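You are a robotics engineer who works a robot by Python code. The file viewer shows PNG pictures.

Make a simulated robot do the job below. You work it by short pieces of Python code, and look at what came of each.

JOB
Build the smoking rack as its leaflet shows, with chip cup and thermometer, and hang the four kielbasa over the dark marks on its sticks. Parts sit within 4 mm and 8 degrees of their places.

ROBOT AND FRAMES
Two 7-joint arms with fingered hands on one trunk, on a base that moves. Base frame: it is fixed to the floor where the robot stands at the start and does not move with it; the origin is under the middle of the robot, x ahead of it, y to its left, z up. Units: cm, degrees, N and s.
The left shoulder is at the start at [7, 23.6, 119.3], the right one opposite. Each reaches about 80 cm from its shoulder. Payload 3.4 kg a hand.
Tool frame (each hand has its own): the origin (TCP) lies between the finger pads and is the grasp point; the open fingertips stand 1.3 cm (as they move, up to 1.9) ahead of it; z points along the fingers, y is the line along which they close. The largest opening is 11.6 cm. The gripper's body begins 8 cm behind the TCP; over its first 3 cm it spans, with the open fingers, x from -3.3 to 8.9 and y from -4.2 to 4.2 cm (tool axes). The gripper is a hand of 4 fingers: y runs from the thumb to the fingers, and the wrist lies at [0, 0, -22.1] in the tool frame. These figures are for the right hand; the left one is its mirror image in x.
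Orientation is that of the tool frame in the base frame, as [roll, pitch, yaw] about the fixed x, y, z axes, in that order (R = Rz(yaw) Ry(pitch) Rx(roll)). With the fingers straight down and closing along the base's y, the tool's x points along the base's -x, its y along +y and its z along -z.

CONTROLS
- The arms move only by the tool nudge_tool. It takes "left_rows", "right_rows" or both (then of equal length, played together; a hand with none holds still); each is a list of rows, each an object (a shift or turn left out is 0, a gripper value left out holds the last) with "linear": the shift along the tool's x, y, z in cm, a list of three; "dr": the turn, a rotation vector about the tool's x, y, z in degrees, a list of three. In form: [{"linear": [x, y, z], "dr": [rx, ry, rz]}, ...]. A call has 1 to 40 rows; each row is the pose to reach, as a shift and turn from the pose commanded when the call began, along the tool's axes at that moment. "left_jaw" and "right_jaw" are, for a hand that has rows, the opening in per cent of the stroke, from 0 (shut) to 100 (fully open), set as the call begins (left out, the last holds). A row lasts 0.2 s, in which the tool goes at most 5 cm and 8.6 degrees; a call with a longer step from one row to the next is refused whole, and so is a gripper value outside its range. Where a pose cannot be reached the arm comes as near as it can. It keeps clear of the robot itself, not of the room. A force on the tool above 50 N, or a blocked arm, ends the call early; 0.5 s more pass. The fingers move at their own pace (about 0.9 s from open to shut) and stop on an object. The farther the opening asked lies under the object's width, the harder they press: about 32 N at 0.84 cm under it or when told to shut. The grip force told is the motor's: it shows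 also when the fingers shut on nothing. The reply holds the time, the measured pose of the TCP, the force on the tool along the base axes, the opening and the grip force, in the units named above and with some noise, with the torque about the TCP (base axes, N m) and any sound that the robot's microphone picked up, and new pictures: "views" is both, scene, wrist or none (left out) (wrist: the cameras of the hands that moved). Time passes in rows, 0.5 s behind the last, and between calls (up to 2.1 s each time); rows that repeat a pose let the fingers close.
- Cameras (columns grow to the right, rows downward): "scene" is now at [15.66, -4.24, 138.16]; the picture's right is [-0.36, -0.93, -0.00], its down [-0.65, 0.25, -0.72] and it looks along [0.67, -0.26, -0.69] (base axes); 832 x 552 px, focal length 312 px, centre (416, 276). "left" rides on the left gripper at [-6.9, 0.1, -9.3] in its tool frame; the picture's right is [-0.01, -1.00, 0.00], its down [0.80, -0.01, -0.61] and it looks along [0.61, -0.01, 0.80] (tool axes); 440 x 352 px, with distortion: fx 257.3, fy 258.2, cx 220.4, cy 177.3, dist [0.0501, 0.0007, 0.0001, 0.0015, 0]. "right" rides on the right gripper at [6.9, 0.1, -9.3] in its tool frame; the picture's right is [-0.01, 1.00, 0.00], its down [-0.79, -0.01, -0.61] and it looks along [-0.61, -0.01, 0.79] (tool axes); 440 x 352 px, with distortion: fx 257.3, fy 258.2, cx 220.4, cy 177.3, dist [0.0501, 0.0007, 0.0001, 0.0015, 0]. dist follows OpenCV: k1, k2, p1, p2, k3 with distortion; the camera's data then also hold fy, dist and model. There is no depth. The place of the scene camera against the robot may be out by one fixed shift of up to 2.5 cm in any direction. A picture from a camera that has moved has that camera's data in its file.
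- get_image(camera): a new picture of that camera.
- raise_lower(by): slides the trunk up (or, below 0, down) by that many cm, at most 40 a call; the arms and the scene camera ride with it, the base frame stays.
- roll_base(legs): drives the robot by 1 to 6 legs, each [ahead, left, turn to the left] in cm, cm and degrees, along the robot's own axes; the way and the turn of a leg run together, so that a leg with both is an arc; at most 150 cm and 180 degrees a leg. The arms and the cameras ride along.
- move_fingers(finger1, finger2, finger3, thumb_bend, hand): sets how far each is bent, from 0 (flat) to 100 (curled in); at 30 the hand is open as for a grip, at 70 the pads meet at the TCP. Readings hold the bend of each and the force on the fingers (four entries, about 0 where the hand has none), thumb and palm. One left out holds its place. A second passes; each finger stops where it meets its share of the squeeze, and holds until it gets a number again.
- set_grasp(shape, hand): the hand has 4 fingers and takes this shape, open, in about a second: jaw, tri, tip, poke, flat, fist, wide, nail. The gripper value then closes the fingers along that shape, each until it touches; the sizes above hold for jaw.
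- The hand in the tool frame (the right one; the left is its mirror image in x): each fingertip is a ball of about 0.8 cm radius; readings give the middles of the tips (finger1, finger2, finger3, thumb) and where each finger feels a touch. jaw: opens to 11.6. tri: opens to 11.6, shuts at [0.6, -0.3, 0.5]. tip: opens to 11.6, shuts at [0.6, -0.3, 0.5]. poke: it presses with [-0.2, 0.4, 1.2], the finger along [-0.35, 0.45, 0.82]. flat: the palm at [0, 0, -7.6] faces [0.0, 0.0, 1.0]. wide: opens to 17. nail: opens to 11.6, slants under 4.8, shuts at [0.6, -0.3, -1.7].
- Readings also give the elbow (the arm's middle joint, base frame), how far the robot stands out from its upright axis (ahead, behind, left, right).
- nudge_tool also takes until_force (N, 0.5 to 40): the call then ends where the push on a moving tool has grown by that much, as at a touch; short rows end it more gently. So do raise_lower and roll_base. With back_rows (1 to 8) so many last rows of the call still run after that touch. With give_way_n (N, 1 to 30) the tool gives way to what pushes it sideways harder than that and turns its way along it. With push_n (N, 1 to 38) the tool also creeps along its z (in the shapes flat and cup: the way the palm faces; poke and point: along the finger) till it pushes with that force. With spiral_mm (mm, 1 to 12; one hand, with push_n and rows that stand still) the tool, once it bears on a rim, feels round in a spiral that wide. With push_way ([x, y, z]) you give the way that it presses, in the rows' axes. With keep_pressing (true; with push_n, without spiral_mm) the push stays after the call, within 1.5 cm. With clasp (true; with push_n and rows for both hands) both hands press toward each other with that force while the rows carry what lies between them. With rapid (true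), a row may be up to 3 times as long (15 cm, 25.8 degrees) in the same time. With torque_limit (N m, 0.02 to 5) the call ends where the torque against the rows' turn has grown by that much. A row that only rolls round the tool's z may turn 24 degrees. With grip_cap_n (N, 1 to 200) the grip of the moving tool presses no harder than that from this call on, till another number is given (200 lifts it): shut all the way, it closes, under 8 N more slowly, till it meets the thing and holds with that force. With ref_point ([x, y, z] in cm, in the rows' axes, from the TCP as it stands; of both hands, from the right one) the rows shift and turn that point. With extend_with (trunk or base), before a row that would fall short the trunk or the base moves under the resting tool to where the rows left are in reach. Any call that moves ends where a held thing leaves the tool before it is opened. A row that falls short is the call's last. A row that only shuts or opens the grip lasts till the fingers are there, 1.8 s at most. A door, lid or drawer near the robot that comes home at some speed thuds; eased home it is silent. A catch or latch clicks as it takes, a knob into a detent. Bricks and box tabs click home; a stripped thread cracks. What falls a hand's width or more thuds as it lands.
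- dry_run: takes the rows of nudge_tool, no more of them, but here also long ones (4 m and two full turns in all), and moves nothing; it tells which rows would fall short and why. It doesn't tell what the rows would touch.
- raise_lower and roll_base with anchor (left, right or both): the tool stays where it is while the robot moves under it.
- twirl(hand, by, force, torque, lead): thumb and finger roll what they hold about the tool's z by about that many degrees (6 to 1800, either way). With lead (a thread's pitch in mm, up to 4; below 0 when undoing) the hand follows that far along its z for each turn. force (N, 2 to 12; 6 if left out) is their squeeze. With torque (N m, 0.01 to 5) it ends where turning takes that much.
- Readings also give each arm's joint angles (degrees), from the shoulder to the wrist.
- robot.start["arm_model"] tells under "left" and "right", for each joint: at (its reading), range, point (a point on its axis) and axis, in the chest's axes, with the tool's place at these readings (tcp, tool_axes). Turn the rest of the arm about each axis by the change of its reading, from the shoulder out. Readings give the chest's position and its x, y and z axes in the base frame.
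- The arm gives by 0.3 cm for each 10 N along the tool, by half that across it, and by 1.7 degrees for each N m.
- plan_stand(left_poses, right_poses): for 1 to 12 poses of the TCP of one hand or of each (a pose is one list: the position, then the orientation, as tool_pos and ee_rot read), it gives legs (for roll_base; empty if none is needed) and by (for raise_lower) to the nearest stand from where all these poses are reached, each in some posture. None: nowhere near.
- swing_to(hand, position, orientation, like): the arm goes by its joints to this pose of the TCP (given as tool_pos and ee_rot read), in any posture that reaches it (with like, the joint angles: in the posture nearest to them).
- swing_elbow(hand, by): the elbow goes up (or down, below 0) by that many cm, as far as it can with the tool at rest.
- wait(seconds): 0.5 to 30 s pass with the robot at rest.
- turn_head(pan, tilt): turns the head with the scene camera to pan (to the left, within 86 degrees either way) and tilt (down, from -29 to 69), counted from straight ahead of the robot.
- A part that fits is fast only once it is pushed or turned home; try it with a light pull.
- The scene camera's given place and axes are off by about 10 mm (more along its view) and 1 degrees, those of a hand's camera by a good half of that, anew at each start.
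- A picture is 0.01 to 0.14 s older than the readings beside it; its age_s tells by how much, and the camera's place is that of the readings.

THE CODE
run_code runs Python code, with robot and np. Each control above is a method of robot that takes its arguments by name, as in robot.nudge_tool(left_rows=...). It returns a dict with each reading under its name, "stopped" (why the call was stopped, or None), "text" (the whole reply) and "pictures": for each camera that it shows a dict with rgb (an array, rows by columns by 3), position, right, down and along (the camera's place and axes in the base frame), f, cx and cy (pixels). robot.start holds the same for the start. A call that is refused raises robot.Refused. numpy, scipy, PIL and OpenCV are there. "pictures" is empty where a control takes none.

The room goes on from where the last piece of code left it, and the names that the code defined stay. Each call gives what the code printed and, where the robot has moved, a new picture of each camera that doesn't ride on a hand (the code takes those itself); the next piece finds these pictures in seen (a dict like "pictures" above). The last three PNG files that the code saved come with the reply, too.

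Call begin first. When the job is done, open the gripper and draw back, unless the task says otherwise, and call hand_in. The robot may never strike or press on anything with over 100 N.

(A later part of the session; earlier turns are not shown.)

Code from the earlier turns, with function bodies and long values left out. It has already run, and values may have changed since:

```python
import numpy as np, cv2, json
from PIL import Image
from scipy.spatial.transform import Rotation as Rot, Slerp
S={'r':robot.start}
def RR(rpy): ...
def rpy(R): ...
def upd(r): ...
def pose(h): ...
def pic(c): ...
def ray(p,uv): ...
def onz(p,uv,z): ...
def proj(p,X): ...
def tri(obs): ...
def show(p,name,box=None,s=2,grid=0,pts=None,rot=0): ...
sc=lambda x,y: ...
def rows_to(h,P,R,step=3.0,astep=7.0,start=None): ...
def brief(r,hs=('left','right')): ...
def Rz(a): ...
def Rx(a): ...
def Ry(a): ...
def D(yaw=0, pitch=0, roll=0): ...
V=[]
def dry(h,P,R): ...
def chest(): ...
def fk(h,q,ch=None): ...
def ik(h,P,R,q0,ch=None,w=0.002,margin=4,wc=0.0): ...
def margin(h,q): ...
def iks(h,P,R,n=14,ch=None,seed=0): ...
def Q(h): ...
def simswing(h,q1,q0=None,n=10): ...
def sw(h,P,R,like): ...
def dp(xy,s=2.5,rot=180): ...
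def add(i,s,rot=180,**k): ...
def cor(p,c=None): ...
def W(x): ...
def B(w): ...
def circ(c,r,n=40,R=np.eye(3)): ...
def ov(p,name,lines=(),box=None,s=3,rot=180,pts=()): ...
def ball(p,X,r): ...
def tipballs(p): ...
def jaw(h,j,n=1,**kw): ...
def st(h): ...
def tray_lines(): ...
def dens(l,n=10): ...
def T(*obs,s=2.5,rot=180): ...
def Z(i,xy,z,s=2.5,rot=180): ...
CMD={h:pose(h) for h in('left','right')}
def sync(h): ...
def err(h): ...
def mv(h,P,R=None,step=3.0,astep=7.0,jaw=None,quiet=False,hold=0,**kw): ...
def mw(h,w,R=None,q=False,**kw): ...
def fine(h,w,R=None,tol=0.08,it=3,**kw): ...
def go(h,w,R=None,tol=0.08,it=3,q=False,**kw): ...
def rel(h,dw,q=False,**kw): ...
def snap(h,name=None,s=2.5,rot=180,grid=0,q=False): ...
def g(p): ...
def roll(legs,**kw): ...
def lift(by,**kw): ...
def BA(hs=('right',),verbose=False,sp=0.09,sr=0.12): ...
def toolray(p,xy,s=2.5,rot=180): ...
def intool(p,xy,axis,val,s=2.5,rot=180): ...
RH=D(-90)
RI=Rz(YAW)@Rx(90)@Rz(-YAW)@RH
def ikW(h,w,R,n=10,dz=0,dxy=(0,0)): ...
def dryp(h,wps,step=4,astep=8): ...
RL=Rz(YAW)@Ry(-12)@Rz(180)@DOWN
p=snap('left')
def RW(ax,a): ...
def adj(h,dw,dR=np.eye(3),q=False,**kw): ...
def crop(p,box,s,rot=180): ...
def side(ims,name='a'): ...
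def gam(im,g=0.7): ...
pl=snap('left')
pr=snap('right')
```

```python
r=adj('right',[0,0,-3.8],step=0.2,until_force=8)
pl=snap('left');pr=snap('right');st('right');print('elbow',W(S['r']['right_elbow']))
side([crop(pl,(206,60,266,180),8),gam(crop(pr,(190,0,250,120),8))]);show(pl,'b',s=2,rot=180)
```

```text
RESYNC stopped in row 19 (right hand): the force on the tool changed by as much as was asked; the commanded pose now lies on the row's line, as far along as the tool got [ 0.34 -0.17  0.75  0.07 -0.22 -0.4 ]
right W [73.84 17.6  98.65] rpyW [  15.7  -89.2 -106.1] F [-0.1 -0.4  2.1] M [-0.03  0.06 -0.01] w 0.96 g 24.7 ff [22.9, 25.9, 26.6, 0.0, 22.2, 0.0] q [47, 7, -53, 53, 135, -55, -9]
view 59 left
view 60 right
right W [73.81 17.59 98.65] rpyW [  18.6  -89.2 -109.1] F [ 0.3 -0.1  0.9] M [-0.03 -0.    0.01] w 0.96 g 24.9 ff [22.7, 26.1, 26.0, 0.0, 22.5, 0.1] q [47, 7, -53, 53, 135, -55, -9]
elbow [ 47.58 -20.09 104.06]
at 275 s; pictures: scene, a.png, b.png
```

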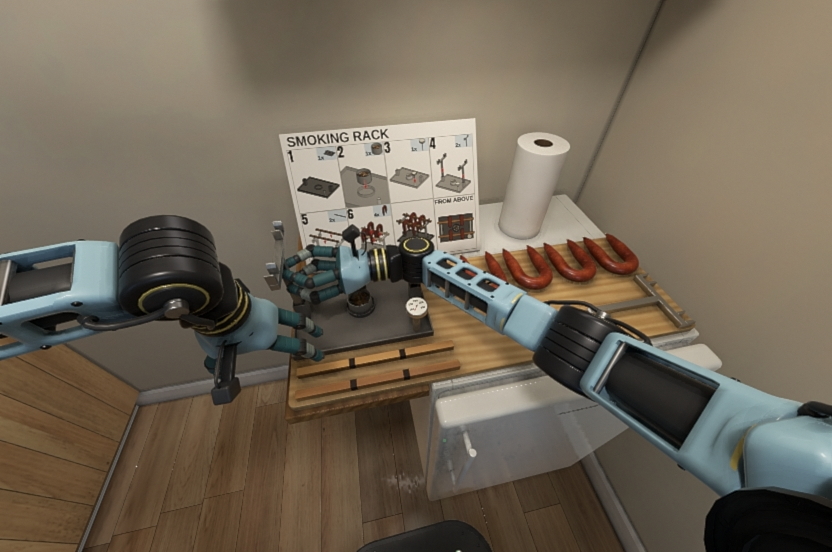

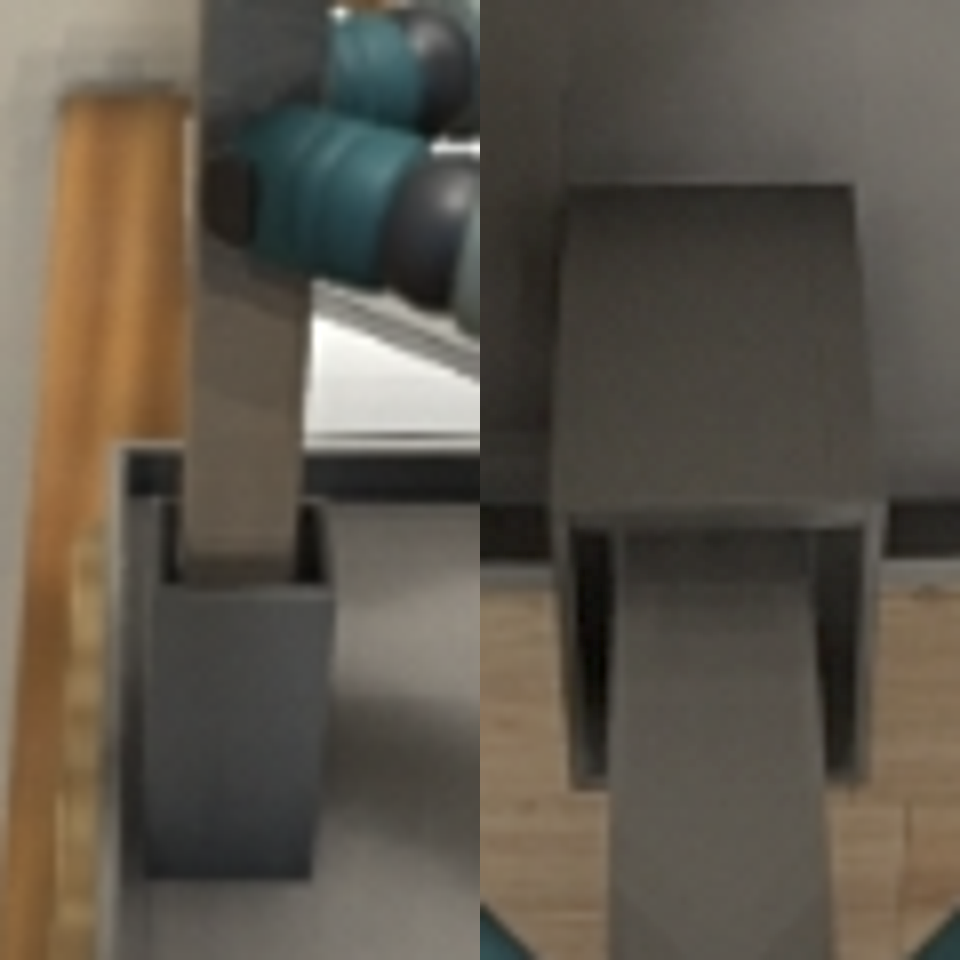

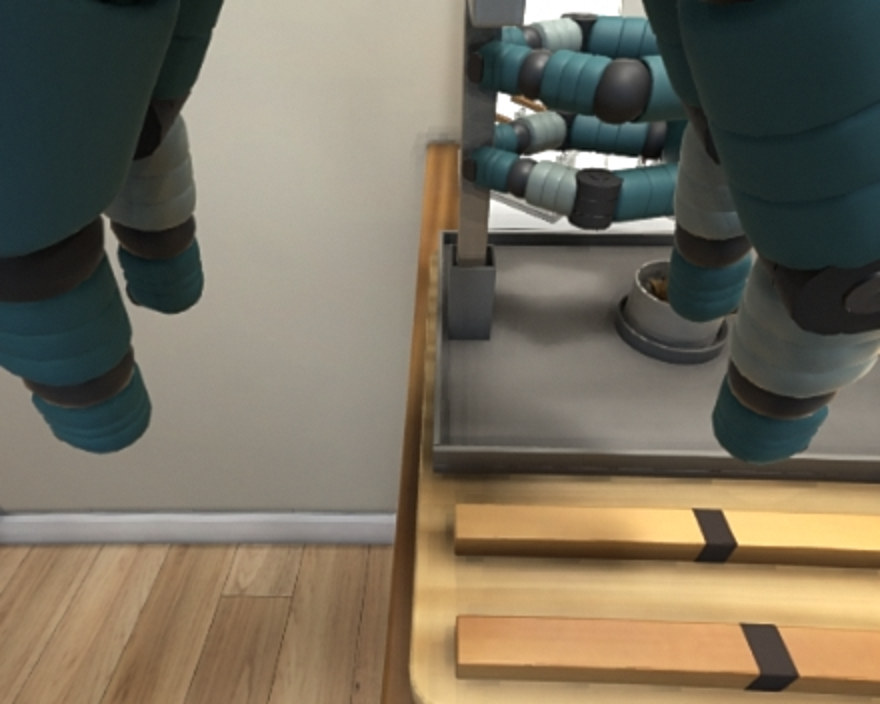

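```python
jaw('right',28,4);st('right')
adj('right',[0,-3.5,0.2],step=1,until_force=4)
adj('right',[0,-3,9],step=2)
p=snap('left','a')
mw('right',[66,0,110],RI)
```

```text
right W [73.8  17.6  98.63] rpyW [  16.5  -89.2 -106.9] F [ 0.3 -0.2  0. ] M [-0.01  0.01  0.06] w 3.33 g 0.1 ff [0.0, 0.1, 0.0, 0.0, 0.0, 0.0] q [47, 8, -53, 53, 135, -55, -9]
right W [73.64 14.12 98.81] rpyW [  16.4  -89.2 -106.8] F [0.  0.5 0.9] M [-0.01 -0.01  0.02] w 3.33 g 0.0 ff [0.1, 0.1, 0.0, 0.0, 0.0, 0.0] q [45, 13, -51, 58, 135, -57, -7]
right W [ 73.6   11.23 107.8 ] rpyW [  16.1  -89.3 -106.4] F [-0.   0.7 -0.7] M [ 0.02 -0.02  0.  ] w 3.33 g 0.0 ff [0.1, 0.0, 0.0, 0.0, 0.1, 0.0] q [50, 23, -51, 75, 135, -52, 7]
view 61 left
right W [ 65.96   0.02 109.95] rpyW [  44.7  -89.8 -134.4] F [-0.1  0.3 -0.7] M [0.02 0.03 0.02] w 3.33 g 0.0 ff [0.0, 0.0, 0.0, 0.0, 0.0, 0.1] q [36, 48, -42, 101, 143, -54, 10]
at 283 s; pictures: scene, a.png
```

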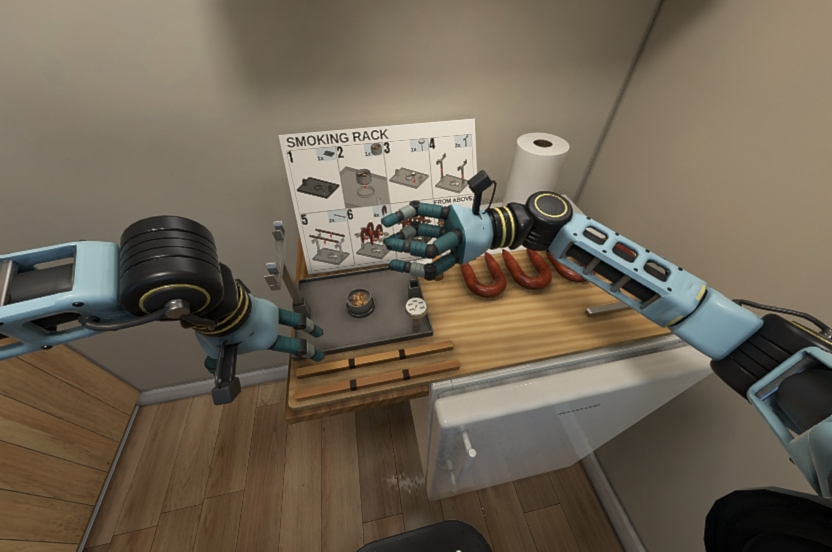

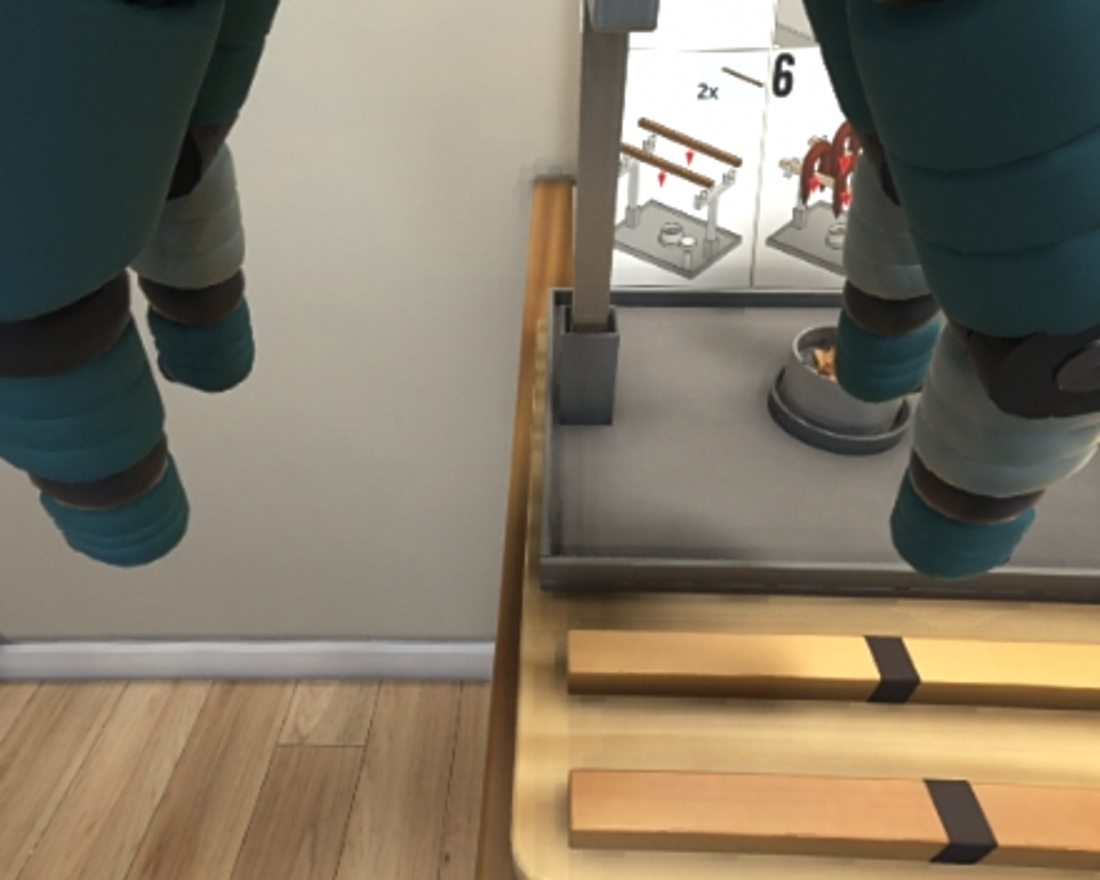

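```python
r=dryp('right',[([62,-15,110],RH),([62,-30,104],D(0)),([62.7,-48.8,98],D(90)),([62.7,-48.8,88.2],D(90))],step=5)
if 'every' in r['text']:
    mw('right',[62,-15,110],RH)
    mw('right',[62,-30,104],D(0),astep=8);print(W(S['r']['right_elbow']))
    mw('right',[62.7,-46,98],D(90),astep=8,jaw=32);print(W(S['r']['right_elbow']))
    p=snap('right','a')
```

```text
38 right hand would fall short: row 36, 37, 38 (row 36: joint 6 at its end (1 is at the shoulder); short by 1.4 cm and 305.0 degrees; another posture of the arm reaches the last pose; with extend_with the robot looks for a place from which the rows are in reach)
at 283 s; pictures: scene
```

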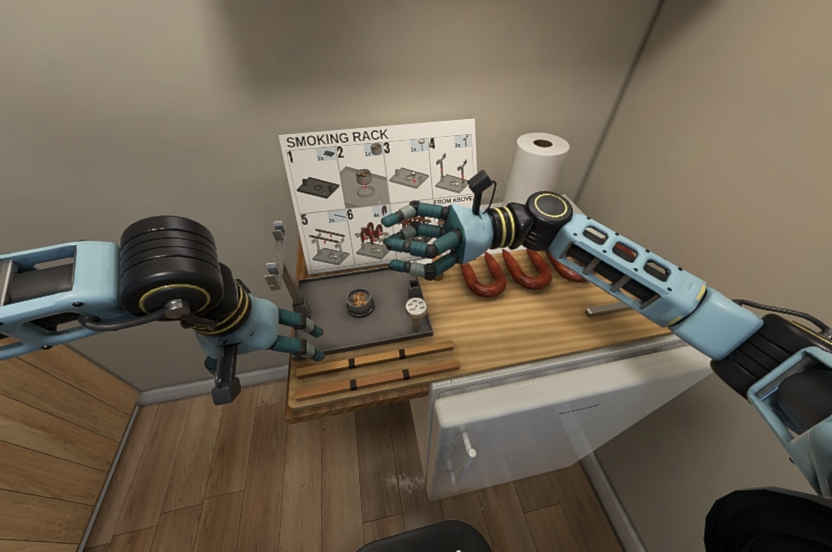

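```python
mw('left',[56,26,104],D(179),step=3)
mw('right',[64,-10,110],RH)
mw('right',[64,-15,108],D(0),astep=8);print(W(S['r']['right_elbow']))
roll([[0,-10,-1]])
roll([[2,0,0]]);print(W(S['r']['chest position']),W(S['r']['right_elbow']))
```

```text
left W [ 56.13  25.86 103.88] rpyW [179.9   0.   -1. ] F [ 0.2 -0.1 -0.3] M [0.02 0.   0.  ] w 11.58 g 0.0 ff [0.0, 0.0, 0.0, 0.1, 0.0, 0.0] q [100, 64, -91, 128, -82, 94, 152]
right W [ 63.95  -9.95 109.96] rpyW [180.    0.1  89.9] F [-0.   1.   0.2] M [-0.    0.02  0.  ] w 3.33 g 0.1 ff [0.0, 0.0, 0.0, 0.0, 0.0, 0.0] q [93, 42, -75, 104, 97, -106, 65]
right W [ 63.91 -15.12 107.93] rpyW [-179.8    0.1 -179.8] F [-0.6  0.   0.4] M [0.03 0.03 0.02] w 3.33 g 0.0 ff [0.0, 0.0, 0.0, 0.1, 0.1, 0.0] q [91, 51, -76, 109, 95, -104, -32]
[ 45.61 -38.54 122.51]
[18.07, -8.1, -8.6] [49.5, 26.3, 53.0, 50.4] None chest [18.34, -8.43, 121.51]
[19.98, -8.5, -8.3] [49.7, 26.3, 53.2, 50.2] None chest [20.51, -8.65, 121.59]
[ 21.53  -5.64 121.59] [ 47.09 -48.81 122.56]
at 294 s; pictures: scene
```

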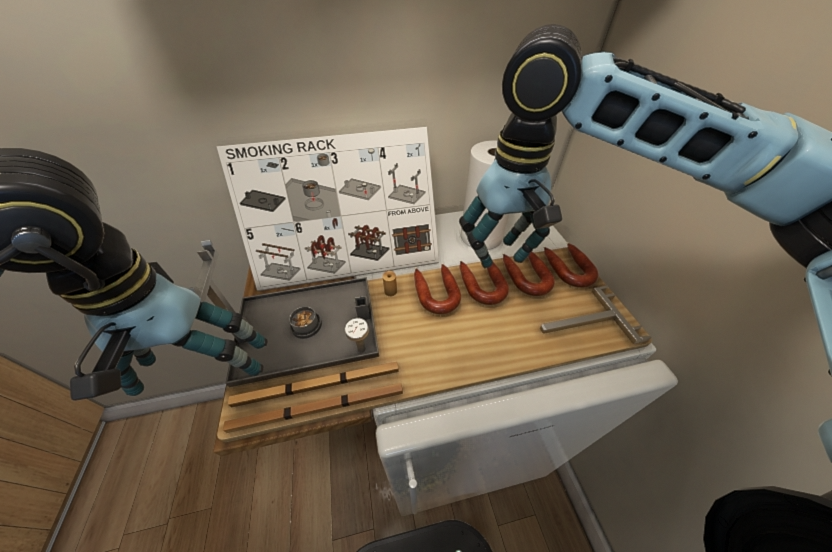

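```python
r=dryp('right',[([64,-35,102],D(45)),([62.7,-48.8,98],D(90)),([62.7,-48.8,88.2],D(90))],step=5)
def so(): print('out',S['r']['stands out'],'elbowR',W(S['r']['right_elbow']),'elbowL',W(S['r']['left_elbow']))
if 'every' in r['text']:
    mw('right',[64,-35,102],D(45),astep=8,jaw=32);so()
    if S['r']['stands out'][3]<57.5:
        mw('right',[62.7,-42,100],D(70),astep=8);so()
```

```text
14 every row is in reach
right W [ 63.82 -35.15 102.04] rpyW [-179.8    0.2 -135.2] F [ 0.7 -0.3 -1. ] M [0.01 0.03 0.  ] w 3.7 g 0.0 ff [0.0, 0.0, 0.1, 0.0, 0.1, 0.1] q [82, 70, -76, 115, 90, -97, -90]
out [49.1, 26.3, 53.2, 55.2] elbowR [ 39.69 -54.05 120.51] elbowL [ 42.49  41.59 123.64]
right W [ 62.37 -42.34 100.03] rpyW [ 179.9    0.2 -110. ] F [-0.9 -0.2 -0.4] M [-0.01 -0.    0.  ] w 3.7 g 0.0 ff [0.1, 0.1, 0.1, 0.0, 0.1, 0.0] q [78, 81, -76, 113, 89, -93, -128]
out [48.3, 26.3, 53.1, 56.7] elbowR [ 35.15 -56.02 120.84] elbowL [ 42.42  41.13 123.71]
at 297 s; pictures: scene
```

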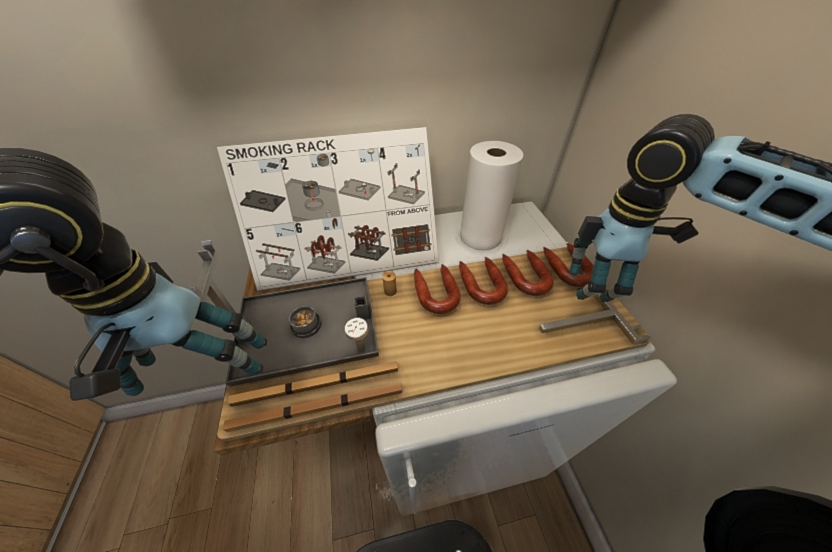

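```python
ps=seen['scene'];show(ps,'b',(500,380,660,552),5,grid=20)
for uv in [(545,432),(575,490),(603,545)]: print(W(onz(ps,uv,0)))
r=go('right',[62.7,-48.8,92],D(90),step=2,until_force=4,it=1);so()
p=snap('right');ov(p,'a',[dens([p['tp']+p['tR']@[x,0,3.9] for x in(-11,4)])],s=2.5)
```

```text
[ 62.98 -68.44   0.  ]
[ 42.2 -69.7   0. ]
[ 26.15 -70.53   0.  ]
right W [ 62.63 -48.77  92.13] rpyW [-180.    -0.1  -90. ] F [-0.1  0.4 -0.5] M [-0.03 -0.02  0.01] w 3.7 g 0.0 ff [0.0, 0.0, 0.1, 0.1, 0.1, 0.1] q [69, 84, -80, 104, 85, -80, -160]
out [47.9, 26.3, 53.1, 56.5] elbowR [ 33.29 -56.12 119.67] elbowL [ 42.42  41.13 123.71]
view 62 right
at 303 s; pictures: scene, b.png, a.png
```

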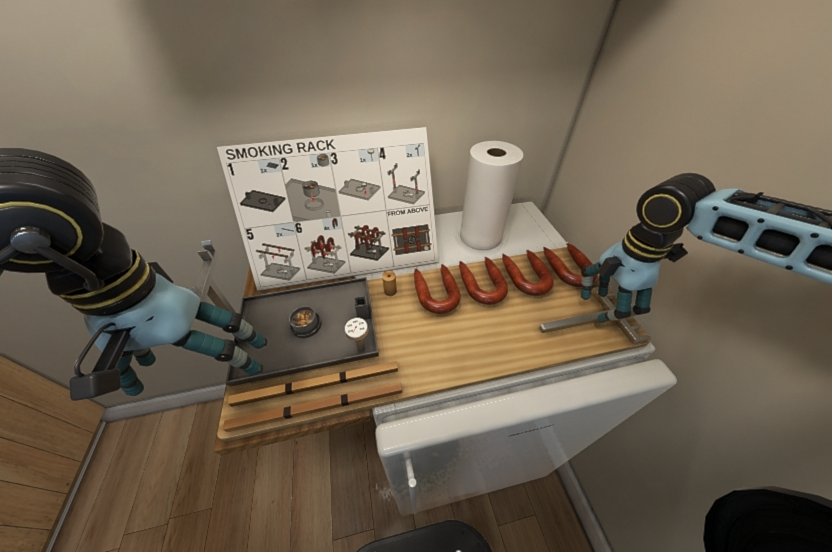

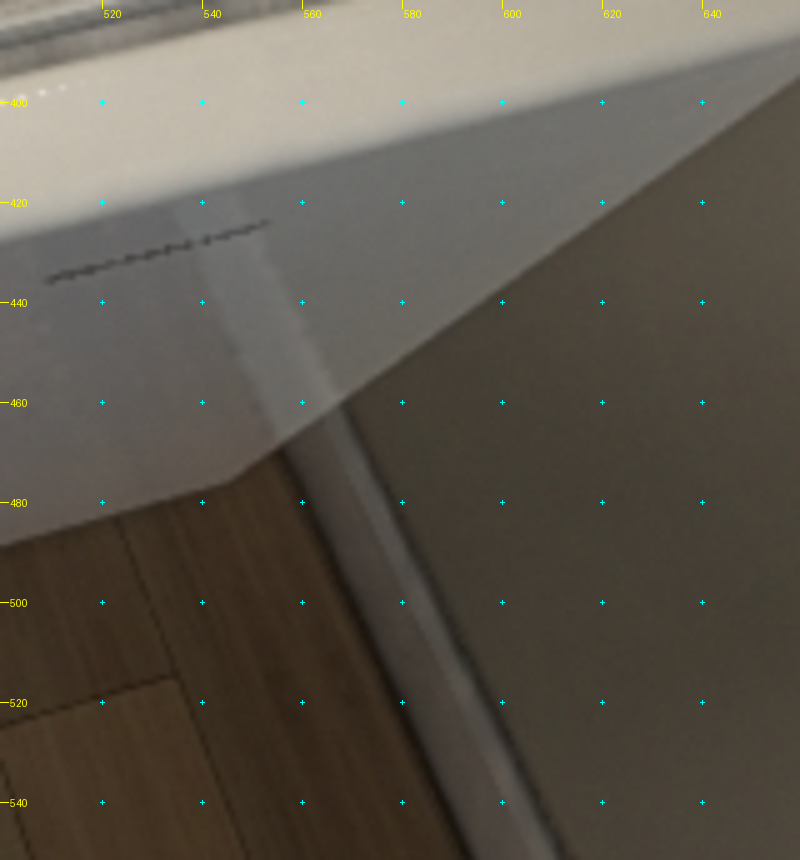

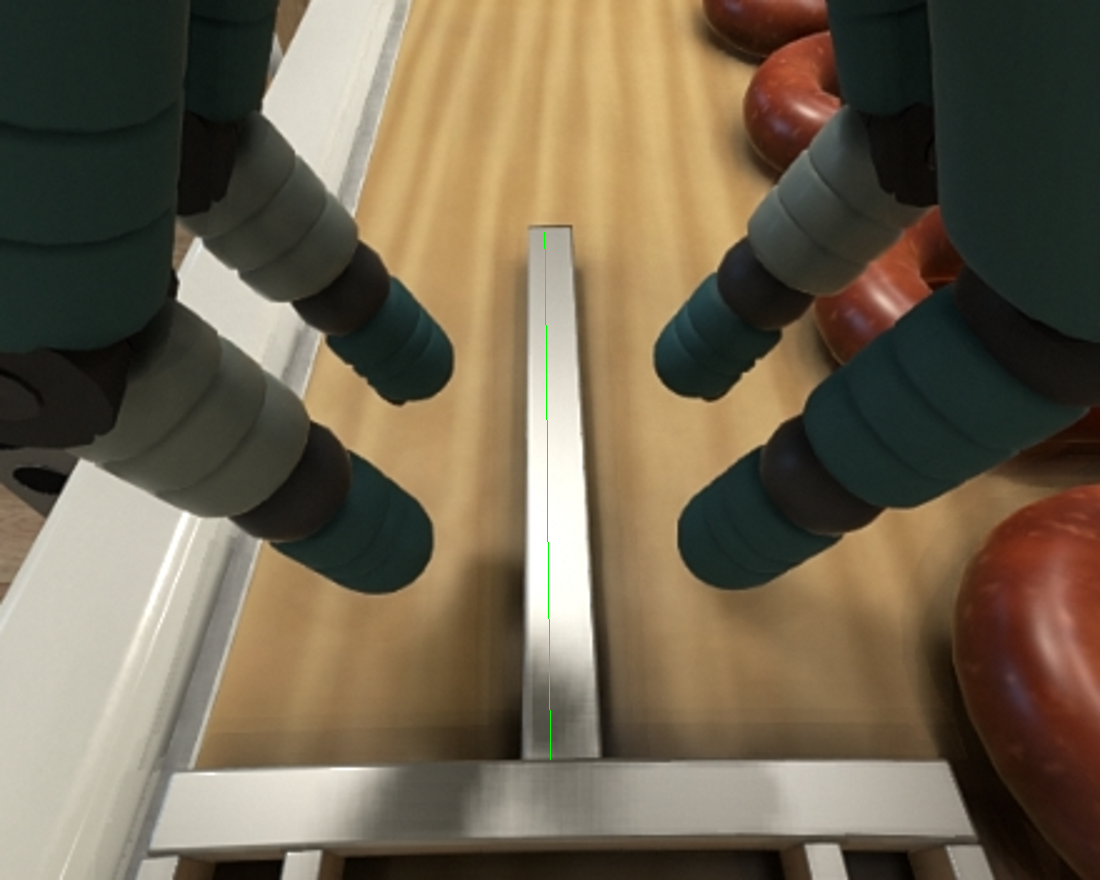

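```python
rel('right',[0.08,0,-3.1],step=0.8,until_force=3)
r=rel('right',[0,0,-1.4],step=0.1,until_force=3)
print(S['r'].get('right_touch'))
rel('right',[0,0,0.15])
jaw('right',0,1,grip_cap_n=25);upd(robot.wait(seconds=1));st('right');print(S['r']['right_fingertips'],S['r'].get('right_touch'))
if min(np.array(S['r']['right_finger forces'])[[0,1,2,4]])>10:
    rel('right',[0,0,2],step=0.5)
    rel('right',[0,0,12],step=2.5);so()
p=snap('right','a')
```

```text
right W [ 62.64 -48.74  88.83] rpyW [-180.    -0.1  -90. ] F [-0.5 -0.2 -0.6] M [ 0.    0.   -0.01] w 3.7 g 0.1 ff [0.0, 0.1, 0.1, 0.0, 0.0, 0.0] q [66, 82, -82, 102, 83, -75, -160]
RESYNC stopped in row 14 (right hand): the force on the tool changed by as much as was asked; the commanded pose now lies on the row's line, as far along as the tool got [-0.1  -0.06  0.44 -0.1  -0.   -0.  ]
right W [ 62.76 -48.68  87.92] rpyW [-180.    -0.1  -90. ] F [ 0.1 -0.1  0. ] M [ 0.01 -0.02 -0.01] w 3.75 g 0.1 ff [0.0, 0.0, 0.1, 0.0, 0.0, 0.0] q [65, 82, -82, 101, 83, -74, -160]
None
right W [ 62.6  -48.68  88.16] rpyW [-180.    -0.1  -90. ] F [0.1 0.  0.9] M [0.01 0.03 0.01] w 3.76 g 0.0 ff [0.1, 0.0, 0.0, 0.0, 0.0, 0.0] q [65, 82, -82, 102, 83, -74, -160]
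right W [ 62.62 -48.7   88.12] rpyW [180.   0. -90.] F [-0.3 -0.6 -0.1] M [ 0.01  0.03 -0.04] w 1.22 g 25.4 ff [22.7, 21.5, 21.2, 0.0, 22.9, 0.1] q [65, 82, -82, 101, 83, -74, -160]
[[1.92, 1.24, 0.37], [-1.89, 1.17, 0.3], [-1.89, -1.25, 0.32], [1.87, -1.09, 0.29]] [[1.87, 0.68, 0.33], [-1.88, 0.69, 0.23], [-1.86, -0.68, 0.32], [1.95, -0.7, 0.33]]
right W [ 62.76 -48.62  90.04] rpyW [180.   0. -90.] F [ 0.5  0.6 -1.5] M [-0.01 -0.02  0.  ] w 1.22 g 24.8 ff [22.8, 21.3, 21.3, 0.1, 22.9, 0.1] q [66, 83, -80, 103, 84, -77, -160]
right W [ 62.88 -48.45 101.97] rpyW [-180.    -0.1  -90. ] F [-0.8 -0.1 -1.8] M [-0.01 -0.02 -0.04] w 1.22 g 25.5 ff [22.8, 21.3, 21.1, 0.0, 23.0, 0.0] q [75, 85, -70, 105, 90, -96, -160]
out [47.3, 26.3, 53.1, 56.7] elbowR [ 33.17 -56.18 121.17] elbowL [ 42.88  41.07 123.82]
view 63 right
at 315 s; pictures: scene, a.png
```

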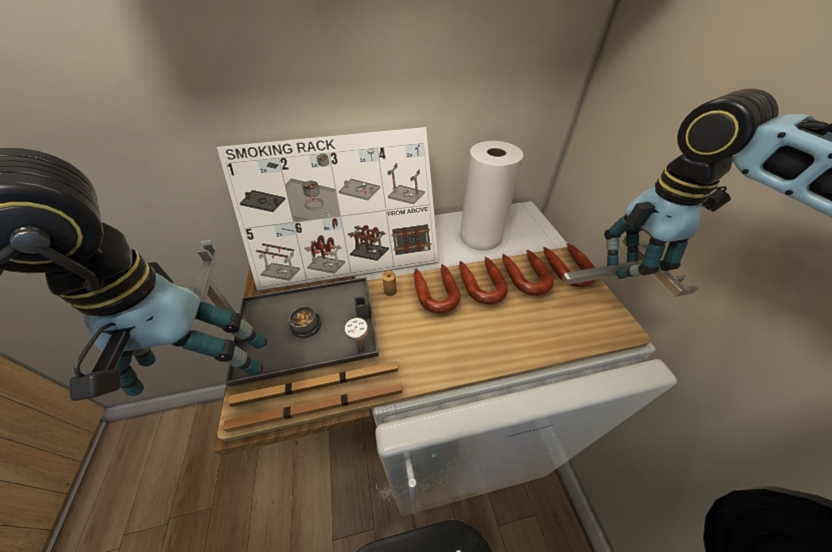

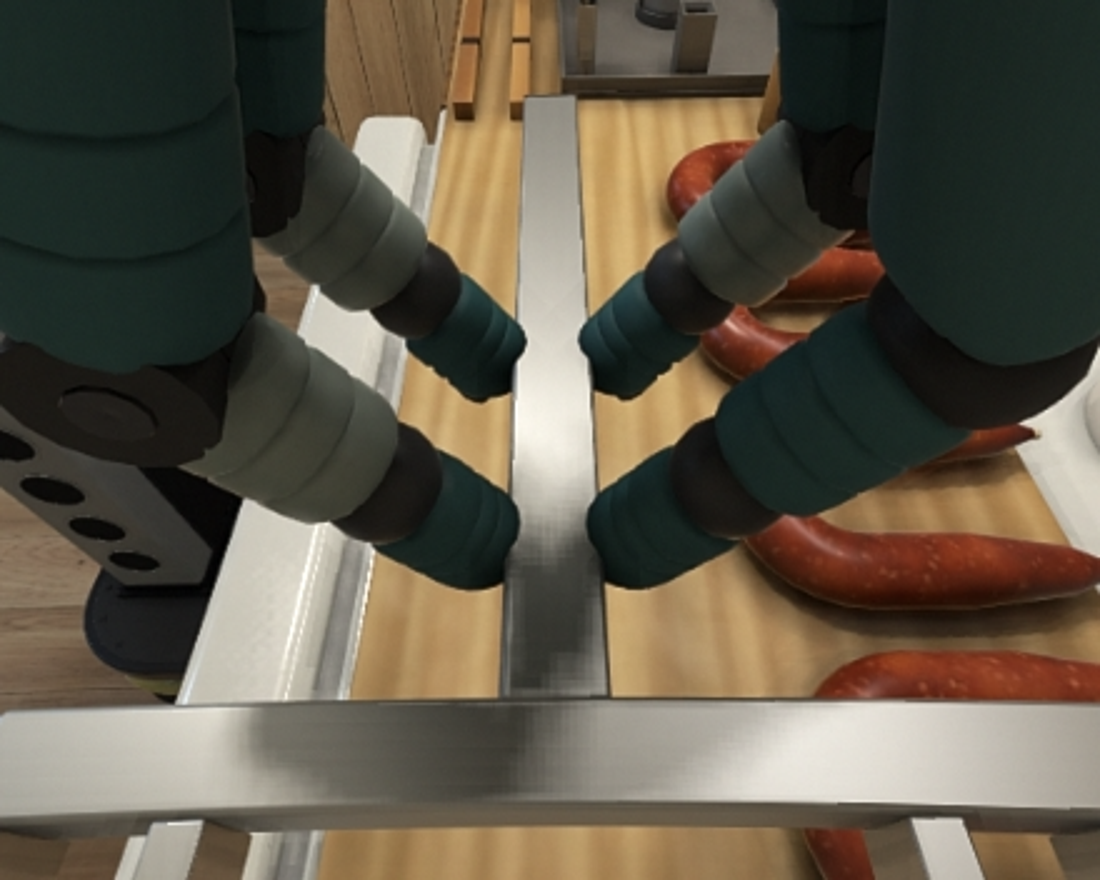

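```python
r=dryp('right',[([62,-30,108],D(0)),([62,-18,110],RH)],step=5)
if 'every' in r['text']:
    mw('right',[62,-30,108],D(0),astep=6);mw('right',[62,-18,110],RH,astep=6);so()
    r=dryp('right',[([66,-8,110],RI),([73.7,-4.7,107],RI),([73.7,-4.7,98.6],RI)],step=5)
    r2=dryp('left',[([56,5,106],D(179)),([58,-4,102],RL)])
```

```text
24 right hand would fall short: row 24 (row 24: joint 6, 7 at its end (1 is at the shoulder); short by 0.3 cm and 114.0 degrees; another posture of the arm reaches the last pose; with extend_with the robot looks for a place from which the rows are in reach)
at 315 s; pictures: scene
```

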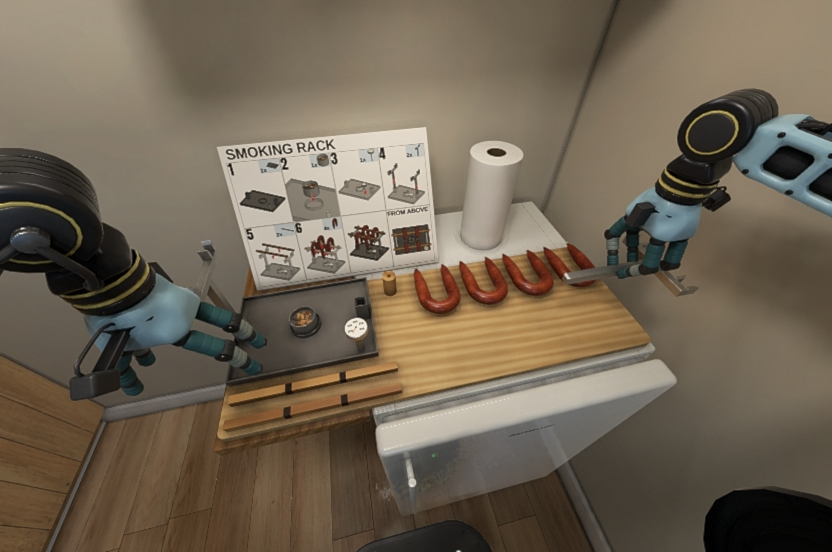

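```python
def safe(h,w,R,**kw):
    r=dryp(h,[(w,R)])
    assert 'every' in r['text']
    return mw(h,w,R,**kw)
safe('right',[63,-30,107],D(0),astep=6)
safe('right',[64,-20,108],RH,astep=6);so()
r=dryp('right',[([68,-8,110],RI),([73.7,-4.7,107],RI),([73.7,-4.7,98.6],RI)],step=5)
r2=dryp('left',[([56,5,106],D(179)),([58,-4,102],RL)])
```

```text
12 every row is in reach
right W [ 62.89 -29.9  107.04] rpyW [ 179.8    0.1 -179.8] F [-1.  -0.1 -1.8] M [-0.01  0.05  0.03] w 1.22 g 24.9 ff [22.2, 22.0, 21.2, 0.0, 23.0, 0.0] q [80, 61, -64, 117, 93, -107, -35]
12 every row is in reach
right W [ 64.18 -19.85 108.09] rpyW [179.8   0.   90. ] F [-0.   0.3 -2. ] M [-0.02 -0.   -0.01] w 1.25 g 24.4 ff [23.7, 21.7, 22.2, 0.0, 23.2, 0.0] q [83, 41, -66, 110, 91, -110, 68]
out [48.3, 26.3, 53.2, 46.7] elbowR [ 50.11 -45.29 120.07] elbowL [ 42.45  41.52 123.91]
16 every row is in reach
6 every row is in reach
at 324 s; pictures: scene
```

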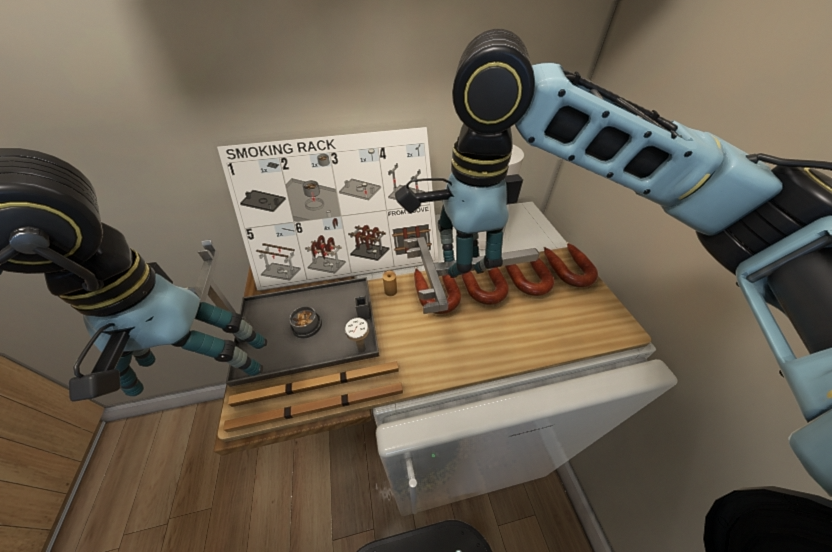

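```python
mw('right',[68,-8,110],RI,astep=5);so()
mw('right',[73.7,-4.65,106],RW('u',0.5)@RI);so()
mw('left',[56,5,106],D(179))
mw('left',[58,-4.5,103],RL)
pl=snap('left');pr=snap('right')
ov(pl,'a',[dens(l) for l in tray_lines()],s=2.5);ov(pr,'b',[dens(l) for l in tray_lines()],s=2.5)
```

```text
right W [ 67.89  -8.   110.  ] rpyW [  74.5  -89.8 -164.3] F [-1.   0.2 -1.7] M [-0.03 -0.    0.02] w 1.25 g 24.9 ff [23.3, 21.8, 21.3, 0.0, 23.6, 0.1] q [35, 42, -39, 100, 135, -54, 15]
out [52.2, 26.3, 53.2, 48.3] elbowR [ 42.25 -46.16 105.3 ] elbowL [ 42.51  41.49 123.62]
right W [ 73.43  -4.57 106.01] rpyW [  14.5  -89.5 -104.7] F [-0.8  0.3 -1.1] M [-0.01 -0.02  0.  ] w 1.25 g 25.2 ff [23.3, 21.8, 21.4, 0.0, 23.7, 0.0] q [41, 28, -43, 81, 132, -59, 8]
out [57.7, 26.3, 53.2, 42.6] elbowR [ 46.03 -40.67 104.31] elbowL [ 42.47  41.26 123.85]
left W [ 55.69   5.19 106.1 ] rpyW [-179.8   -0.3   -1. ] F [0.8 0.2 0.2] M [ 0.02 -0.01 -0.03] w 11.58 g 0.1 ff [0.1, 0.0, 0.0, 0.1, 0.0, 0.0] q [103, 44, -89, 128, -77, 93, 173]
left W [ 57.9   -4.28 103.2 ] rpyW [-180.   -12.3    0. ] F [-0.9  0.2 -0.3] M [-0.    0.01 -0.01] w 11.58 g 0.0 ff [0.0, 0.1, 0.0, 0.0, 0.0, 0.1] q [150, 3, -131, 121, -52, 43, 173]
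view 64 left
view 65 right
at 333 s; pictures: scene, a.png, b.png
```

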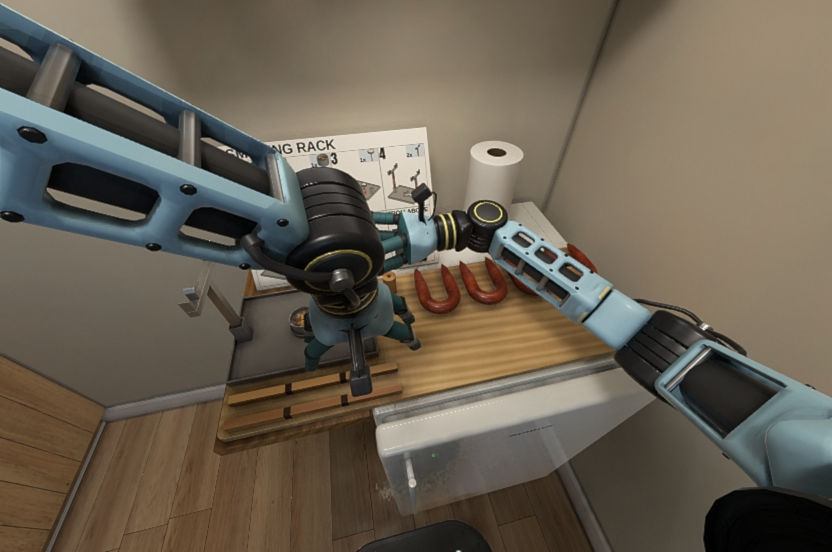

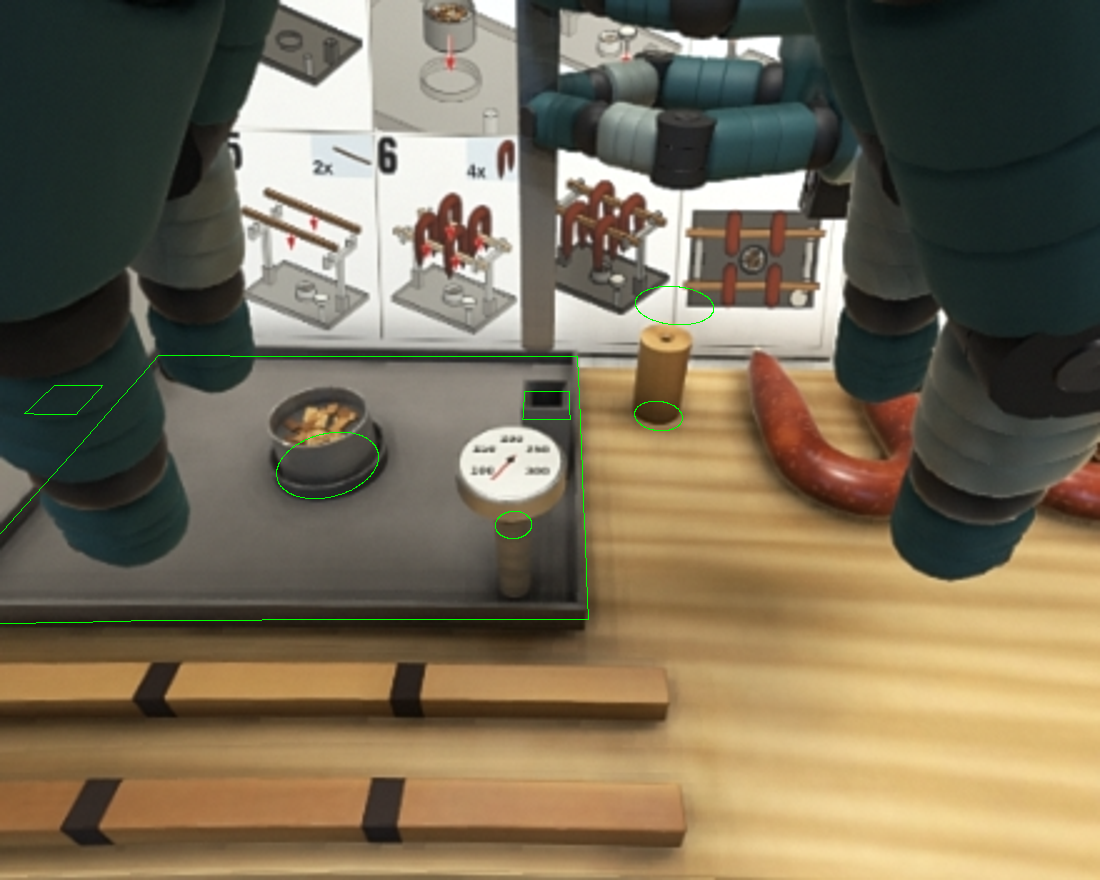

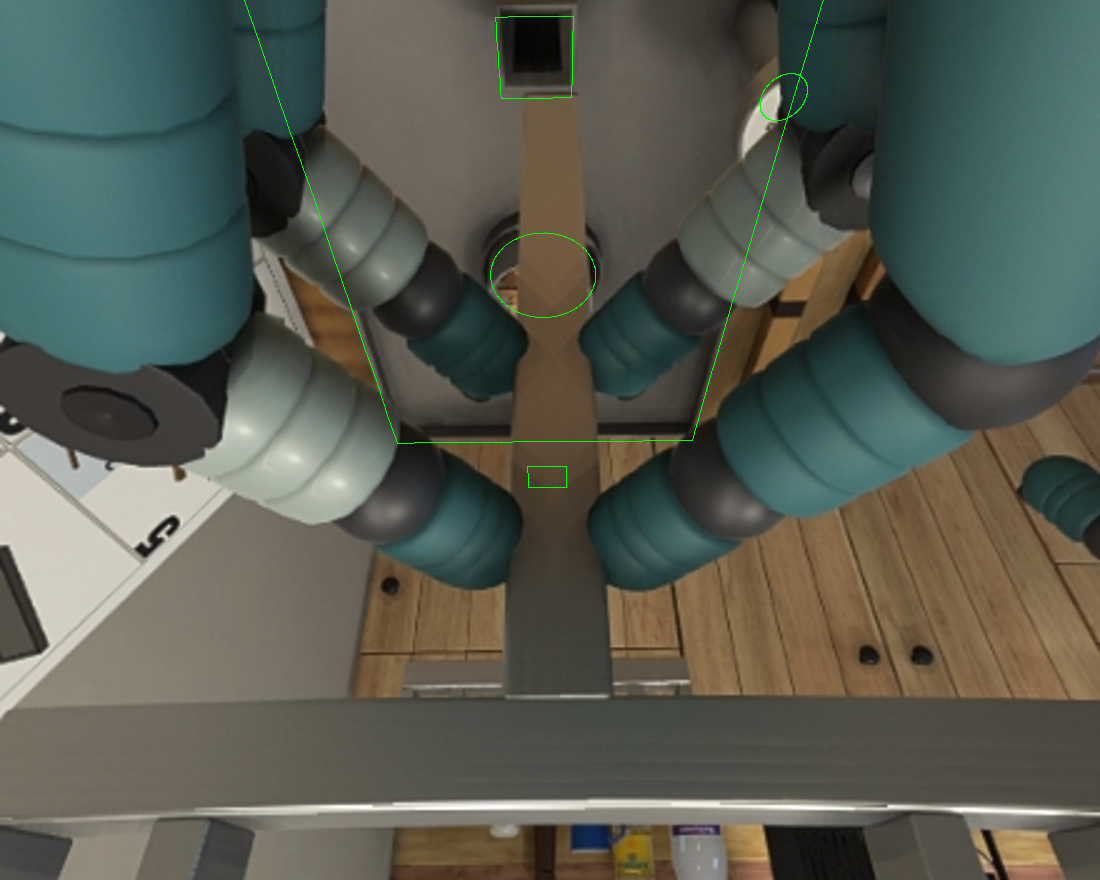

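```python
adj('right',[0.38,-0.27,-1.9],step=0.6,until_force=3)
pl=snap('left');pr=snap('right')
side([gam(crop(pl,(188,70,248,190),8)),gam(crop(pr,(190,0,250,120),8))])
```

```text
right W [ 74.06  -4.96 104.27] rpyW [  10.4  -89.5 -100.6] F [ 0.1 -0.5 -1.2] M [ 0.04 -0.04  0.  ] w 1.26 g 25.1 ff [23.6, 22.2, 22.7, 0.0, 23.1, 0.0] q [41, 27, -43, 76, 132, -61, 5]
view 66 left
view 67 right
at 336 s; pictures: scene, a.png
```

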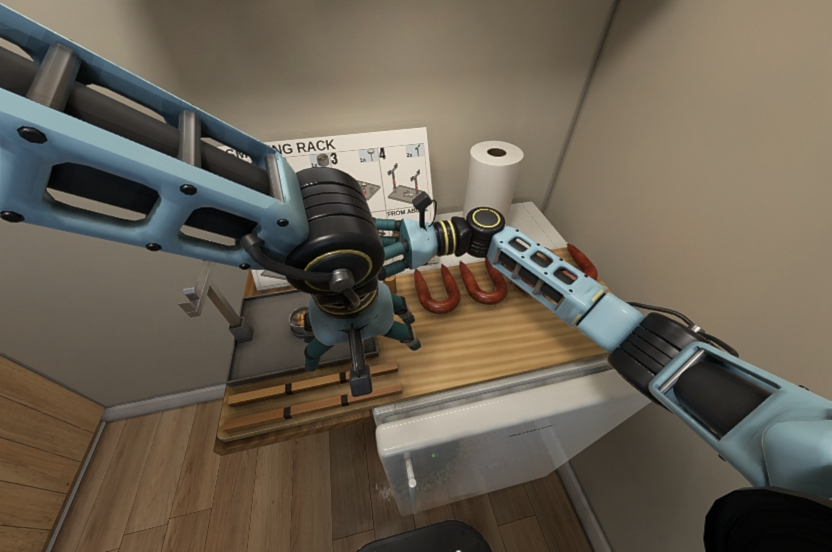

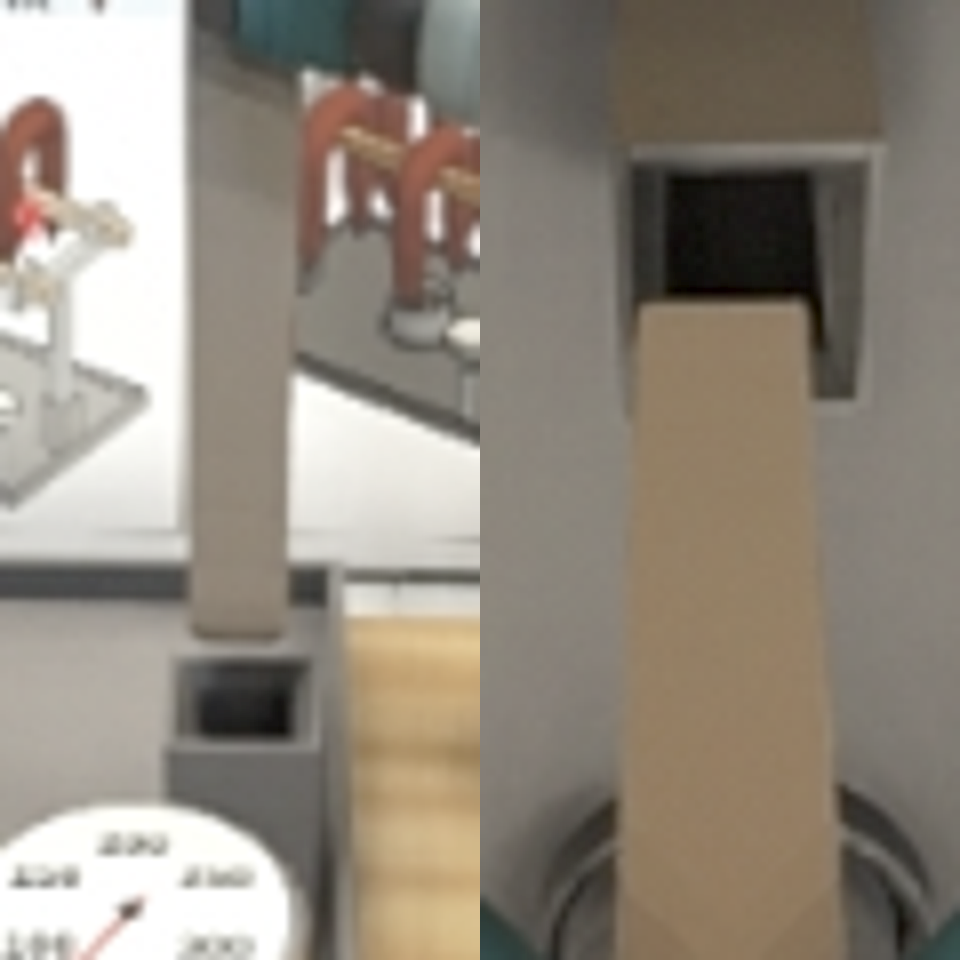

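```python
adj('right',[-0.17,-0.04,-0.3],q=True)
r=adj('right',[0,0,-2.3],step=0.2,until_force=5)
pl=snap('left');pr=snap('right');st('right')
side([gam(crop(pl,(188,70,248,190),8)),gam(crop(pr,(190,0,250,120),8))])
if not r['stopped']:
    r=adj('right',[0,0,-3.8],step=0.2,until_force=8)
    pl=snap('left');pr=snap('right');st('right');so()
    side([gam(crop(pl,(188,70,248,190),8)),gam(crop(pr,(190,0,250,120),8))],'b')
```

```text
right W [ 73.97  -5.02 101.55] rpyW [  7.7 -89.4 -97.8] F [ 0.3 -0.2 -1.6] M [0.02 0.03 0.  ] w 1.26 g 25.5 ff [23.5, 22.5, 23.0, 0.0, 23.4, 0.0] q [39, 25, -42, 73, 132, -63, 1]
view 68 left
view 69 right
right W [ 73.98  -5.02 101.53] rpyW [  3.4 -89.6 -93.5] F [-0.4 -0.1 -1.2] M [0.03 0.05 0.  ] w 1.26 g 25.3 ff [23.5, 22.4, 23.0, 0.0, 23.4, 0.0] q [39, 25, -42, 73, 132, -63, 1]
RESYNC stopped in row 19 (right hand): the force on the tool changed by as much as was asked; the commanded pose now lies on the row's line, as far along as the tool got [ 0.08 -0.02  0.9  -0.11  0.08 -0.1 ]
right W [73.99 -4.98 98.6 ] rpyW [-11.6 -89.6 -78.5] F [-2.7 -0.1  1. ] M [-0.01  0.14  0.04] w 1.24 g 25.0 ff [23.8, 21.7, 25.2, 0.0, 23.0, 0.1] q [38, 23, -43, 67, 133, -65, -4]
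view 70 left
view 71 right
right W [73.98 -4.98 98.6 ] rpyW [-12.8 -89.5 -77.4] F [-2.7 -0.4 -0.3] M [-0.02  0.13  0.05] w 1.24 g 25.0 ff [23.8, 22.1, 24.8, 0.1, 23.0, 0.1] q [38, 23, -43, 67, 133, -65, -4]
out [58.2, 26.3, 30.3, 40.3] elbowR [ 45.46 -38.09 102.42] elbowL [ 43.55  17.25 144.16]
at 346 s; pictures: scene, a.png, b.png
```

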